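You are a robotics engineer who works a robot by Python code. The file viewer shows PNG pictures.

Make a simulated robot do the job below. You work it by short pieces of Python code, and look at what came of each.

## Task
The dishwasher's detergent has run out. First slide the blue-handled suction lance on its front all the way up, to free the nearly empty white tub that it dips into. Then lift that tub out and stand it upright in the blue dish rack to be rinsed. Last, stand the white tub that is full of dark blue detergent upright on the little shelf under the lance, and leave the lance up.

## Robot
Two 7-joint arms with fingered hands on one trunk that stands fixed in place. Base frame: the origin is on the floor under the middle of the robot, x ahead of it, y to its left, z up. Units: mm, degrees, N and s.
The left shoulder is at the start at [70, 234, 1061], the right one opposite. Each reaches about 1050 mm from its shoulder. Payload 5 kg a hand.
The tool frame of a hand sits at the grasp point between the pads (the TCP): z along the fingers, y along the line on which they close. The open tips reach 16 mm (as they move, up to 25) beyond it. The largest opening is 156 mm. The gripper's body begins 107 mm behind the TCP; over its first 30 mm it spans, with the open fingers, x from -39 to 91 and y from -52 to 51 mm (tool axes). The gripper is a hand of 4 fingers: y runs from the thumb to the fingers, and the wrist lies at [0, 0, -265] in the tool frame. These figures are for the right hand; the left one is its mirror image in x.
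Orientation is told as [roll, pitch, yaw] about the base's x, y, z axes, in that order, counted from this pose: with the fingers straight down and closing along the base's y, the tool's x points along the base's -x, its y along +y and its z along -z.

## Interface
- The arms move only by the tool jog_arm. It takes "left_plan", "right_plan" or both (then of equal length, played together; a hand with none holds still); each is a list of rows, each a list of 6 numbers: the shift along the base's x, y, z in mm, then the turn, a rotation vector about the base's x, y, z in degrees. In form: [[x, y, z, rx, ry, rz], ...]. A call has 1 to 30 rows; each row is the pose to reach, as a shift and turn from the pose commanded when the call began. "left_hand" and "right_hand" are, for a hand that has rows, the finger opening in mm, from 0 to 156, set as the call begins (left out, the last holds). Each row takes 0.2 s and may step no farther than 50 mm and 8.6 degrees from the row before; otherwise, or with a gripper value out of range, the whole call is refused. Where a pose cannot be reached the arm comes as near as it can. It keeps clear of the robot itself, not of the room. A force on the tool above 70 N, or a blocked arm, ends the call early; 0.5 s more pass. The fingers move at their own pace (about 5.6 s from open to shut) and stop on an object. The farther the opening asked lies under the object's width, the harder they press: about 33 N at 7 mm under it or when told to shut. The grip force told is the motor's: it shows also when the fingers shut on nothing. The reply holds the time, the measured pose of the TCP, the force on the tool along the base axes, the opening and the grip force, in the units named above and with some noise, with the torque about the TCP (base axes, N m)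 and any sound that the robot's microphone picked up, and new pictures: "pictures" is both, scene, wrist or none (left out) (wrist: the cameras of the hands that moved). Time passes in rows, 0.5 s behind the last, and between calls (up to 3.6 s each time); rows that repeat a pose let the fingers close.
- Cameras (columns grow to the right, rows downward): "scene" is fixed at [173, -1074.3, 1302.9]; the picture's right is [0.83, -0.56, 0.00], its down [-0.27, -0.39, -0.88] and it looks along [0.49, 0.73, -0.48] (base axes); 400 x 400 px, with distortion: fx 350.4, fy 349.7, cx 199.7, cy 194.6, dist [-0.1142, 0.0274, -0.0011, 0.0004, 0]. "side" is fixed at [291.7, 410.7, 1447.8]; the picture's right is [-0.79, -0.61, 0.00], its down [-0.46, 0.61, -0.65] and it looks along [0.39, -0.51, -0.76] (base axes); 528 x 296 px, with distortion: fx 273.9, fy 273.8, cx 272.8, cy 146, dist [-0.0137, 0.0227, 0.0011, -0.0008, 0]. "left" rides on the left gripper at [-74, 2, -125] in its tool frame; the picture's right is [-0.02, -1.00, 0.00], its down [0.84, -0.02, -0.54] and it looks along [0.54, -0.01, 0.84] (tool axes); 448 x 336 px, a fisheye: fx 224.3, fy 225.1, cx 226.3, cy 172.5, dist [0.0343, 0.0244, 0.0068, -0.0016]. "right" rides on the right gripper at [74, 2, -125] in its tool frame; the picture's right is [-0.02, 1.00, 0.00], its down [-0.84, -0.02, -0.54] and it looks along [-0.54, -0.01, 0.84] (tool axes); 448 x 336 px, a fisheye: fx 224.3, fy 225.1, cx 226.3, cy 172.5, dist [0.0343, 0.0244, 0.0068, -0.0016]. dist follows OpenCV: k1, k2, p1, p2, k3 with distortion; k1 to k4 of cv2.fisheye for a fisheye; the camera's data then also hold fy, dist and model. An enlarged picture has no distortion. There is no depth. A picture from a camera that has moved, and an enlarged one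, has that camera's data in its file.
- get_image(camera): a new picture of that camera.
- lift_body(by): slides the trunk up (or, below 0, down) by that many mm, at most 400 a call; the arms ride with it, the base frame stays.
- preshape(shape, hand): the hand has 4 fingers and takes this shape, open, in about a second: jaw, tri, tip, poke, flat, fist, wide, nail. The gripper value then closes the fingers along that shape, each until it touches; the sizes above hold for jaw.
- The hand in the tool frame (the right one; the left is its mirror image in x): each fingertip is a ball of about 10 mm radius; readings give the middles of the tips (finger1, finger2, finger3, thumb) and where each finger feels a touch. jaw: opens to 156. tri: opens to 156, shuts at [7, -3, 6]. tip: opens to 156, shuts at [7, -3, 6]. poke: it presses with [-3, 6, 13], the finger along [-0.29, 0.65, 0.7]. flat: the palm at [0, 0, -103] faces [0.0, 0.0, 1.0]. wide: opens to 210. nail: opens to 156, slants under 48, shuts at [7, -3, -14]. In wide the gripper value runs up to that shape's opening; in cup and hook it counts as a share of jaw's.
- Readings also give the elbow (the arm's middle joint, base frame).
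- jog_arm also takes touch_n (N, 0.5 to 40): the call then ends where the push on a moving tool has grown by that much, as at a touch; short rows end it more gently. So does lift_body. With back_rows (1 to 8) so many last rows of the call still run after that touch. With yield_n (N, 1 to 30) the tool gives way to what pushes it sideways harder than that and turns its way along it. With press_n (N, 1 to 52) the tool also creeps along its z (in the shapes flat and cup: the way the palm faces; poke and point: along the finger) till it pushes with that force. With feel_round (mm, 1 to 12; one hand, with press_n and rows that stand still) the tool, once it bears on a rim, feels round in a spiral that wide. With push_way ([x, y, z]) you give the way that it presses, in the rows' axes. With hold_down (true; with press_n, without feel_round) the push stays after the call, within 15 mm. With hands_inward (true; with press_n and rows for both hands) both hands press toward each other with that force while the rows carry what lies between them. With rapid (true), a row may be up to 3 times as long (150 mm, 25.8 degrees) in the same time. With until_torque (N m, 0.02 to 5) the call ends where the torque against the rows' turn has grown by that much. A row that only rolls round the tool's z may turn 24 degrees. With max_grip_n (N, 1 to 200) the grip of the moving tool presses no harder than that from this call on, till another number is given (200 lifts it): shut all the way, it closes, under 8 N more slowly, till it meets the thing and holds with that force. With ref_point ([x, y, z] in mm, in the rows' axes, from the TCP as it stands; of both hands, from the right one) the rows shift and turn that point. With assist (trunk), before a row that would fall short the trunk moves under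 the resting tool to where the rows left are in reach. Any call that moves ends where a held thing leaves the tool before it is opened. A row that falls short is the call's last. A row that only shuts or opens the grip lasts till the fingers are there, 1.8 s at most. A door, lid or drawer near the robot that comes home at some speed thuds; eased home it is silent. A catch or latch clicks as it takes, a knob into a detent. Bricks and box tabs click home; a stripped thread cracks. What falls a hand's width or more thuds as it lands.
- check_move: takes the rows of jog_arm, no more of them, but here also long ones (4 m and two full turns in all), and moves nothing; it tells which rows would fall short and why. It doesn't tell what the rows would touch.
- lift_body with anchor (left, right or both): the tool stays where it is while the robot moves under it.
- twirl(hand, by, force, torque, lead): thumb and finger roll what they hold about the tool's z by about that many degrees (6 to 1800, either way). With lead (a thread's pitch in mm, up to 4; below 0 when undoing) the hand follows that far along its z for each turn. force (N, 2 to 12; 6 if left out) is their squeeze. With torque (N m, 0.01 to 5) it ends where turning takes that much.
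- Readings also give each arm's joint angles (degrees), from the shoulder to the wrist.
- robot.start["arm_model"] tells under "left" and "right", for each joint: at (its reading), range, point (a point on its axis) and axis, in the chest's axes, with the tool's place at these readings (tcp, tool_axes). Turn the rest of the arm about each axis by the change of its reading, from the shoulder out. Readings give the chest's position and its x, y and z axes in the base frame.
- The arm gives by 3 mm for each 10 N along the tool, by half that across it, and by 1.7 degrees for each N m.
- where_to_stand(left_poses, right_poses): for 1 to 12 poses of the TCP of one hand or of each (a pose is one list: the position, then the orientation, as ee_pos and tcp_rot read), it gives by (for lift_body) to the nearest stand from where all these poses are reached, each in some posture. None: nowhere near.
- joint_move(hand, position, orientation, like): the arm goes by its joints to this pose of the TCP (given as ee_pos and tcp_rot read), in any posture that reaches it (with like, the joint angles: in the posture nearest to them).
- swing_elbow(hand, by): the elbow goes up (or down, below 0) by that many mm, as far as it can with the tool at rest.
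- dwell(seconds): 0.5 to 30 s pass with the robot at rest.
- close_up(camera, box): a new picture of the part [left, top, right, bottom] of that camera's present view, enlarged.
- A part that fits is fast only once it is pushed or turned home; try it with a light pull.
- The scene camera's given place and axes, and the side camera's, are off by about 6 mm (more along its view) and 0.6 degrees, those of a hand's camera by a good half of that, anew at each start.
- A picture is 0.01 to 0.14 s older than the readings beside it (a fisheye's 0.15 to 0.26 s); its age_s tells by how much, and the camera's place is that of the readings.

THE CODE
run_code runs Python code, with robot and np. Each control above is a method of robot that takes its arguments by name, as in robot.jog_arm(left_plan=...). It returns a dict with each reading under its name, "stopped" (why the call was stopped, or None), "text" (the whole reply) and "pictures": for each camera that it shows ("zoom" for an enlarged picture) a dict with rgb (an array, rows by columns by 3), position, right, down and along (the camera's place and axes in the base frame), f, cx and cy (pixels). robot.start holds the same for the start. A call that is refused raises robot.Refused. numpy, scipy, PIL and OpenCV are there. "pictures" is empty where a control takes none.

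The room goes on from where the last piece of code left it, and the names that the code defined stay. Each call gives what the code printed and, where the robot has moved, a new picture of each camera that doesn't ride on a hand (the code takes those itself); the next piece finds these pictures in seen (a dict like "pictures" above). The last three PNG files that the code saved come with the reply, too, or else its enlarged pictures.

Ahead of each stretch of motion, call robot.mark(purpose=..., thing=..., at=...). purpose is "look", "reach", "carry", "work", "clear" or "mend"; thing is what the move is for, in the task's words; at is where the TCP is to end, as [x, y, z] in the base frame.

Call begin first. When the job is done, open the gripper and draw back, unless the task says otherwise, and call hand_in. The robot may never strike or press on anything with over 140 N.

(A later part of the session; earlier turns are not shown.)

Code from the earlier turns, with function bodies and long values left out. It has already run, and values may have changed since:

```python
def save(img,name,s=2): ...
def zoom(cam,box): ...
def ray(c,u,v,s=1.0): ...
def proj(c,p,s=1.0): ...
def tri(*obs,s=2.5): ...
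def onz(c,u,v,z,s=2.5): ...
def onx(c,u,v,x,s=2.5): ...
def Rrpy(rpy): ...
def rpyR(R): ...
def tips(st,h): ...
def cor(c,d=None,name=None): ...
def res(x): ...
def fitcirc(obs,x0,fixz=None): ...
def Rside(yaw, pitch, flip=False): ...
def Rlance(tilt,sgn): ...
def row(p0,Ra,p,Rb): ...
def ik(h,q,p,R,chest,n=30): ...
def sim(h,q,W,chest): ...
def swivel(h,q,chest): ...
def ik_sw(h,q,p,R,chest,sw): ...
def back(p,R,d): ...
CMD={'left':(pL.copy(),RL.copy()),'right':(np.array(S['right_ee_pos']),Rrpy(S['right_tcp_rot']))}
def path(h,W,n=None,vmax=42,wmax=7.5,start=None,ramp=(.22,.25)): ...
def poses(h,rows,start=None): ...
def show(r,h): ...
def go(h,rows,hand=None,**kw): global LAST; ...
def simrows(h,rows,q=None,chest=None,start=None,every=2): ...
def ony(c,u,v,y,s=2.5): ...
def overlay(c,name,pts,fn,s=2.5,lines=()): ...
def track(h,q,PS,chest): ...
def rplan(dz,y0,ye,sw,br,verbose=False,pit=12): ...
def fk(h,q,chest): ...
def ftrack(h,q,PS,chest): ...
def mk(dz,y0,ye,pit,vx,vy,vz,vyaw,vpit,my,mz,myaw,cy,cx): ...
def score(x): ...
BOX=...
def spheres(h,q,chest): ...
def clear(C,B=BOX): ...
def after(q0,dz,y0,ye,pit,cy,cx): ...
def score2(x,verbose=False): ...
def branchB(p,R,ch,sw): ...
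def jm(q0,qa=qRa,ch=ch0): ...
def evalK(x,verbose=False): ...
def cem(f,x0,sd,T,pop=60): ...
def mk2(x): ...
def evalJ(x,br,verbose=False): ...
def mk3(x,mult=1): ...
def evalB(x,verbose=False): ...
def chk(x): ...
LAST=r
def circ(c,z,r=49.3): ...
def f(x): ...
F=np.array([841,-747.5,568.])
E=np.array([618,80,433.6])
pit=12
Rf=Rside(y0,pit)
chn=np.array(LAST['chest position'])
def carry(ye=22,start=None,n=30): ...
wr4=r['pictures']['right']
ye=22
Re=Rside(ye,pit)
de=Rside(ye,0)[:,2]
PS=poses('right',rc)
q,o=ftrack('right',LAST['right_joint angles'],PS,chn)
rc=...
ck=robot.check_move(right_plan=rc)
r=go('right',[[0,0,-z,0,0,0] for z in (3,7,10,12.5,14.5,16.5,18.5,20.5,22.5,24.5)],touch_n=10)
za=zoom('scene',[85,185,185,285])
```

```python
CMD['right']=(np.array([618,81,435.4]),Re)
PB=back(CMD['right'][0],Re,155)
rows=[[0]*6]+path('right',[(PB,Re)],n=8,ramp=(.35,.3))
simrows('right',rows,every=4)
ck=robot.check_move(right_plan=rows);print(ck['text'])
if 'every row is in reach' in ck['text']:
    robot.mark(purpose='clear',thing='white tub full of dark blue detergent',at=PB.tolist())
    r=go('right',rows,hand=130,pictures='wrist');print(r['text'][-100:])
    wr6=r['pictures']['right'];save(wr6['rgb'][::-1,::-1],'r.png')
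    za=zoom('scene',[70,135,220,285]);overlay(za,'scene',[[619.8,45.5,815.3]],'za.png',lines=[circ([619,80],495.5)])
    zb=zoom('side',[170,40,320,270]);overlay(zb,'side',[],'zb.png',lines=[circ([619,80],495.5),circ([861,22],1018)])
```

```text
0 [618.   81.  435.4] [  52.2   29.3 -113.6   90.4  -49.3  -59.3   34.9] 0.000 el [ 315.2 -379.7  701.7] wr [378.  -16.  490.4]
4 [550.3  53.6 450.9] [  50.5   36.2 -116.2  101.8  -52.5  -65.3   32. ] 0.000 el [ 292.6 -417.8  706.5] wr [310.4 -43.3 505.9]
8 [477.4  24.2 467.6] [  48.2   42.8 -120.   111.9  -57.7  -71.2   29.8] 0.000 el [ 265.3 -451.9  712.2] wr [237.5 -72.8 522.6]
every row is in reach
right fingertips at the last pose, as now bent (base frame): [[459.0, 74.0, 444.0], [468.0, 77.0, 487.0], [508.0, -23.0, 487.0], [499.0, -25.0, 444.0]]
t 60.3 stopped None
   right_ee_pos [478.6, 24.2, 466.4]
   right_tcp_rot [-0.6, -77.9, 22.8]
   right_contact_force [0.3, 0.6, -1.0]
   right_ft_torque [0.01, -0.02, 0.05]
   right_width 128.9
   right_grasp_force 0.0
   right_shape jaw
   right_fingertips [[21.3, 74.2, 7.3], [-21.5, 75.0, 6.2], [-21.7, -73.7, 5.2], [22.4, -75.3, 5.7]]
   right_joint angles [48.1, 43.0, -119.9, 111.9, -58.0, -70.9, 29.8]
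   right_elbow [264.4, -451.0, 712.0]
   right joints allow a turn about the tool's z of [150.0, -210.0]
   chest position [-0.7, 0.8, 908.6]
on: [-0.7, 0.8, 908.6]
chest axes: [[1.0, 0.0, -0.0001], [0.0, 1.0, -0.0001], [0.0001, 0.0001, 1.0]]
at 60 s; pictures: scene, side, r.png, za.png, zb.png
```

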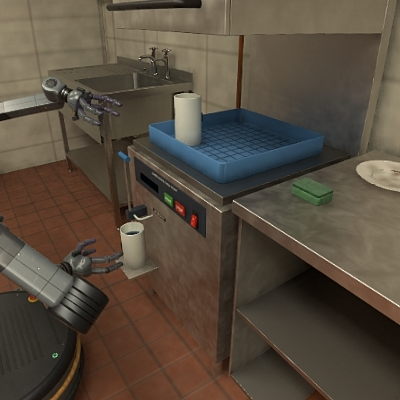

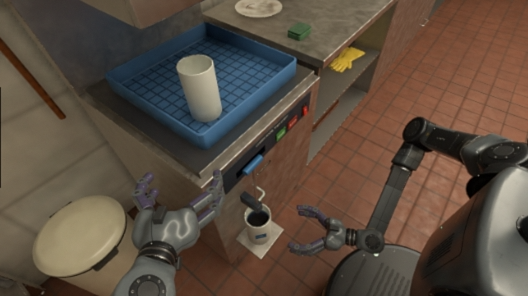

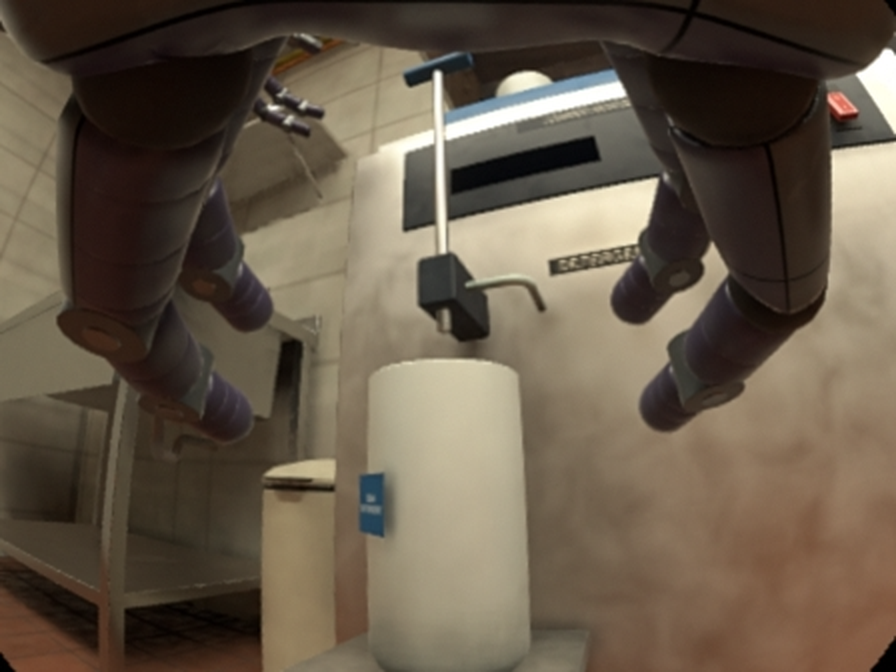

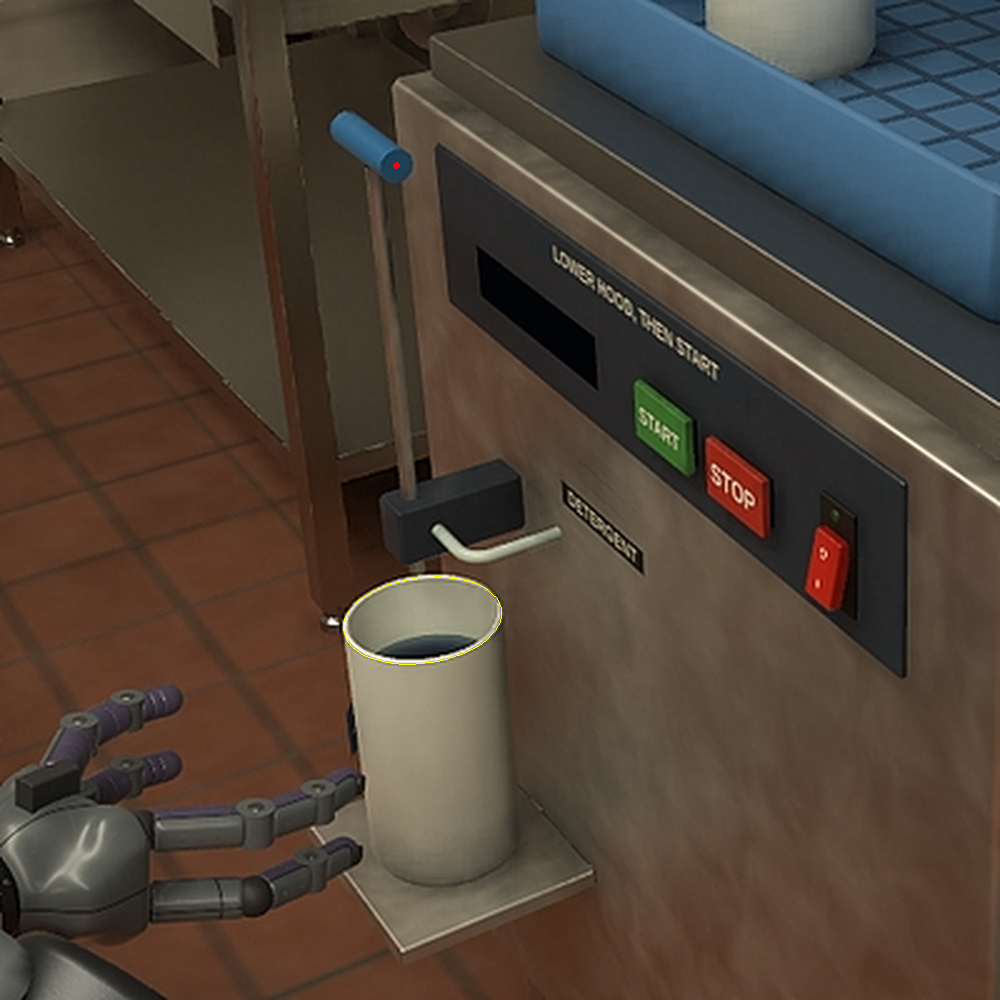

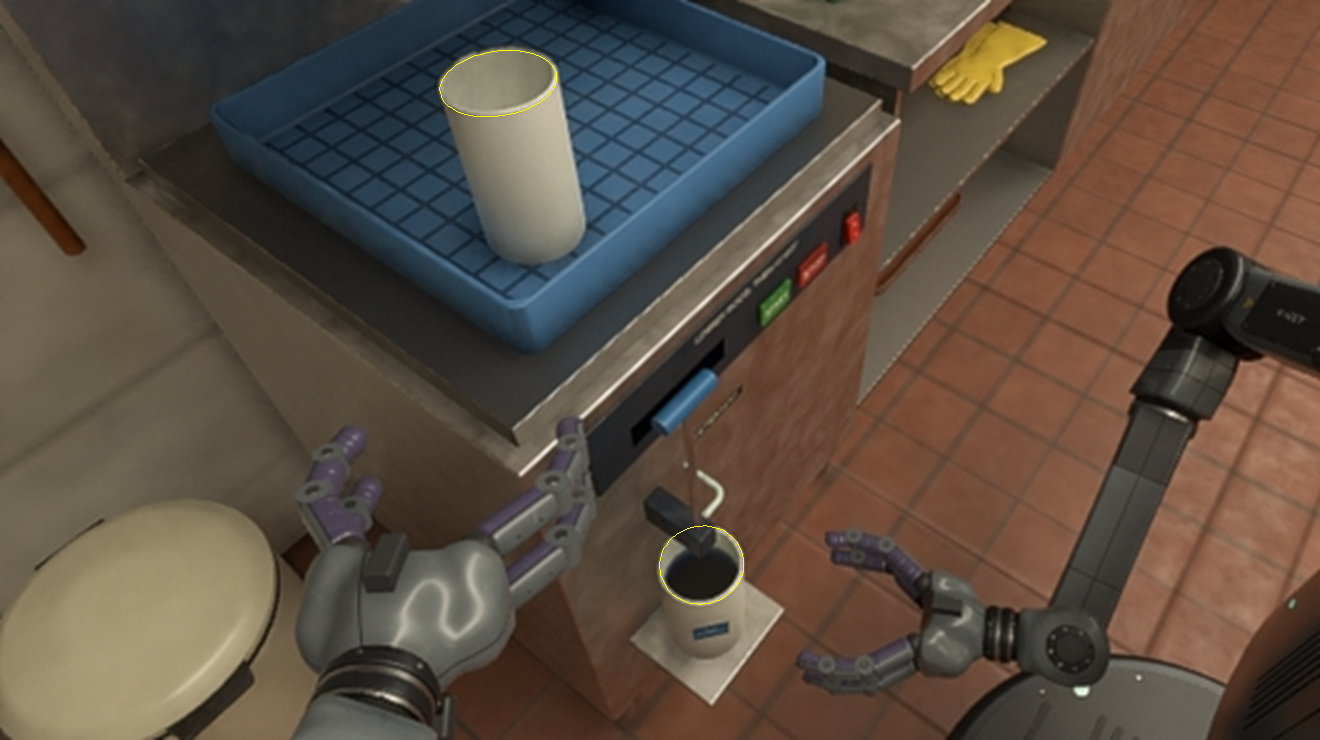

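Request:
hand_in()

```text
Handed in.
```

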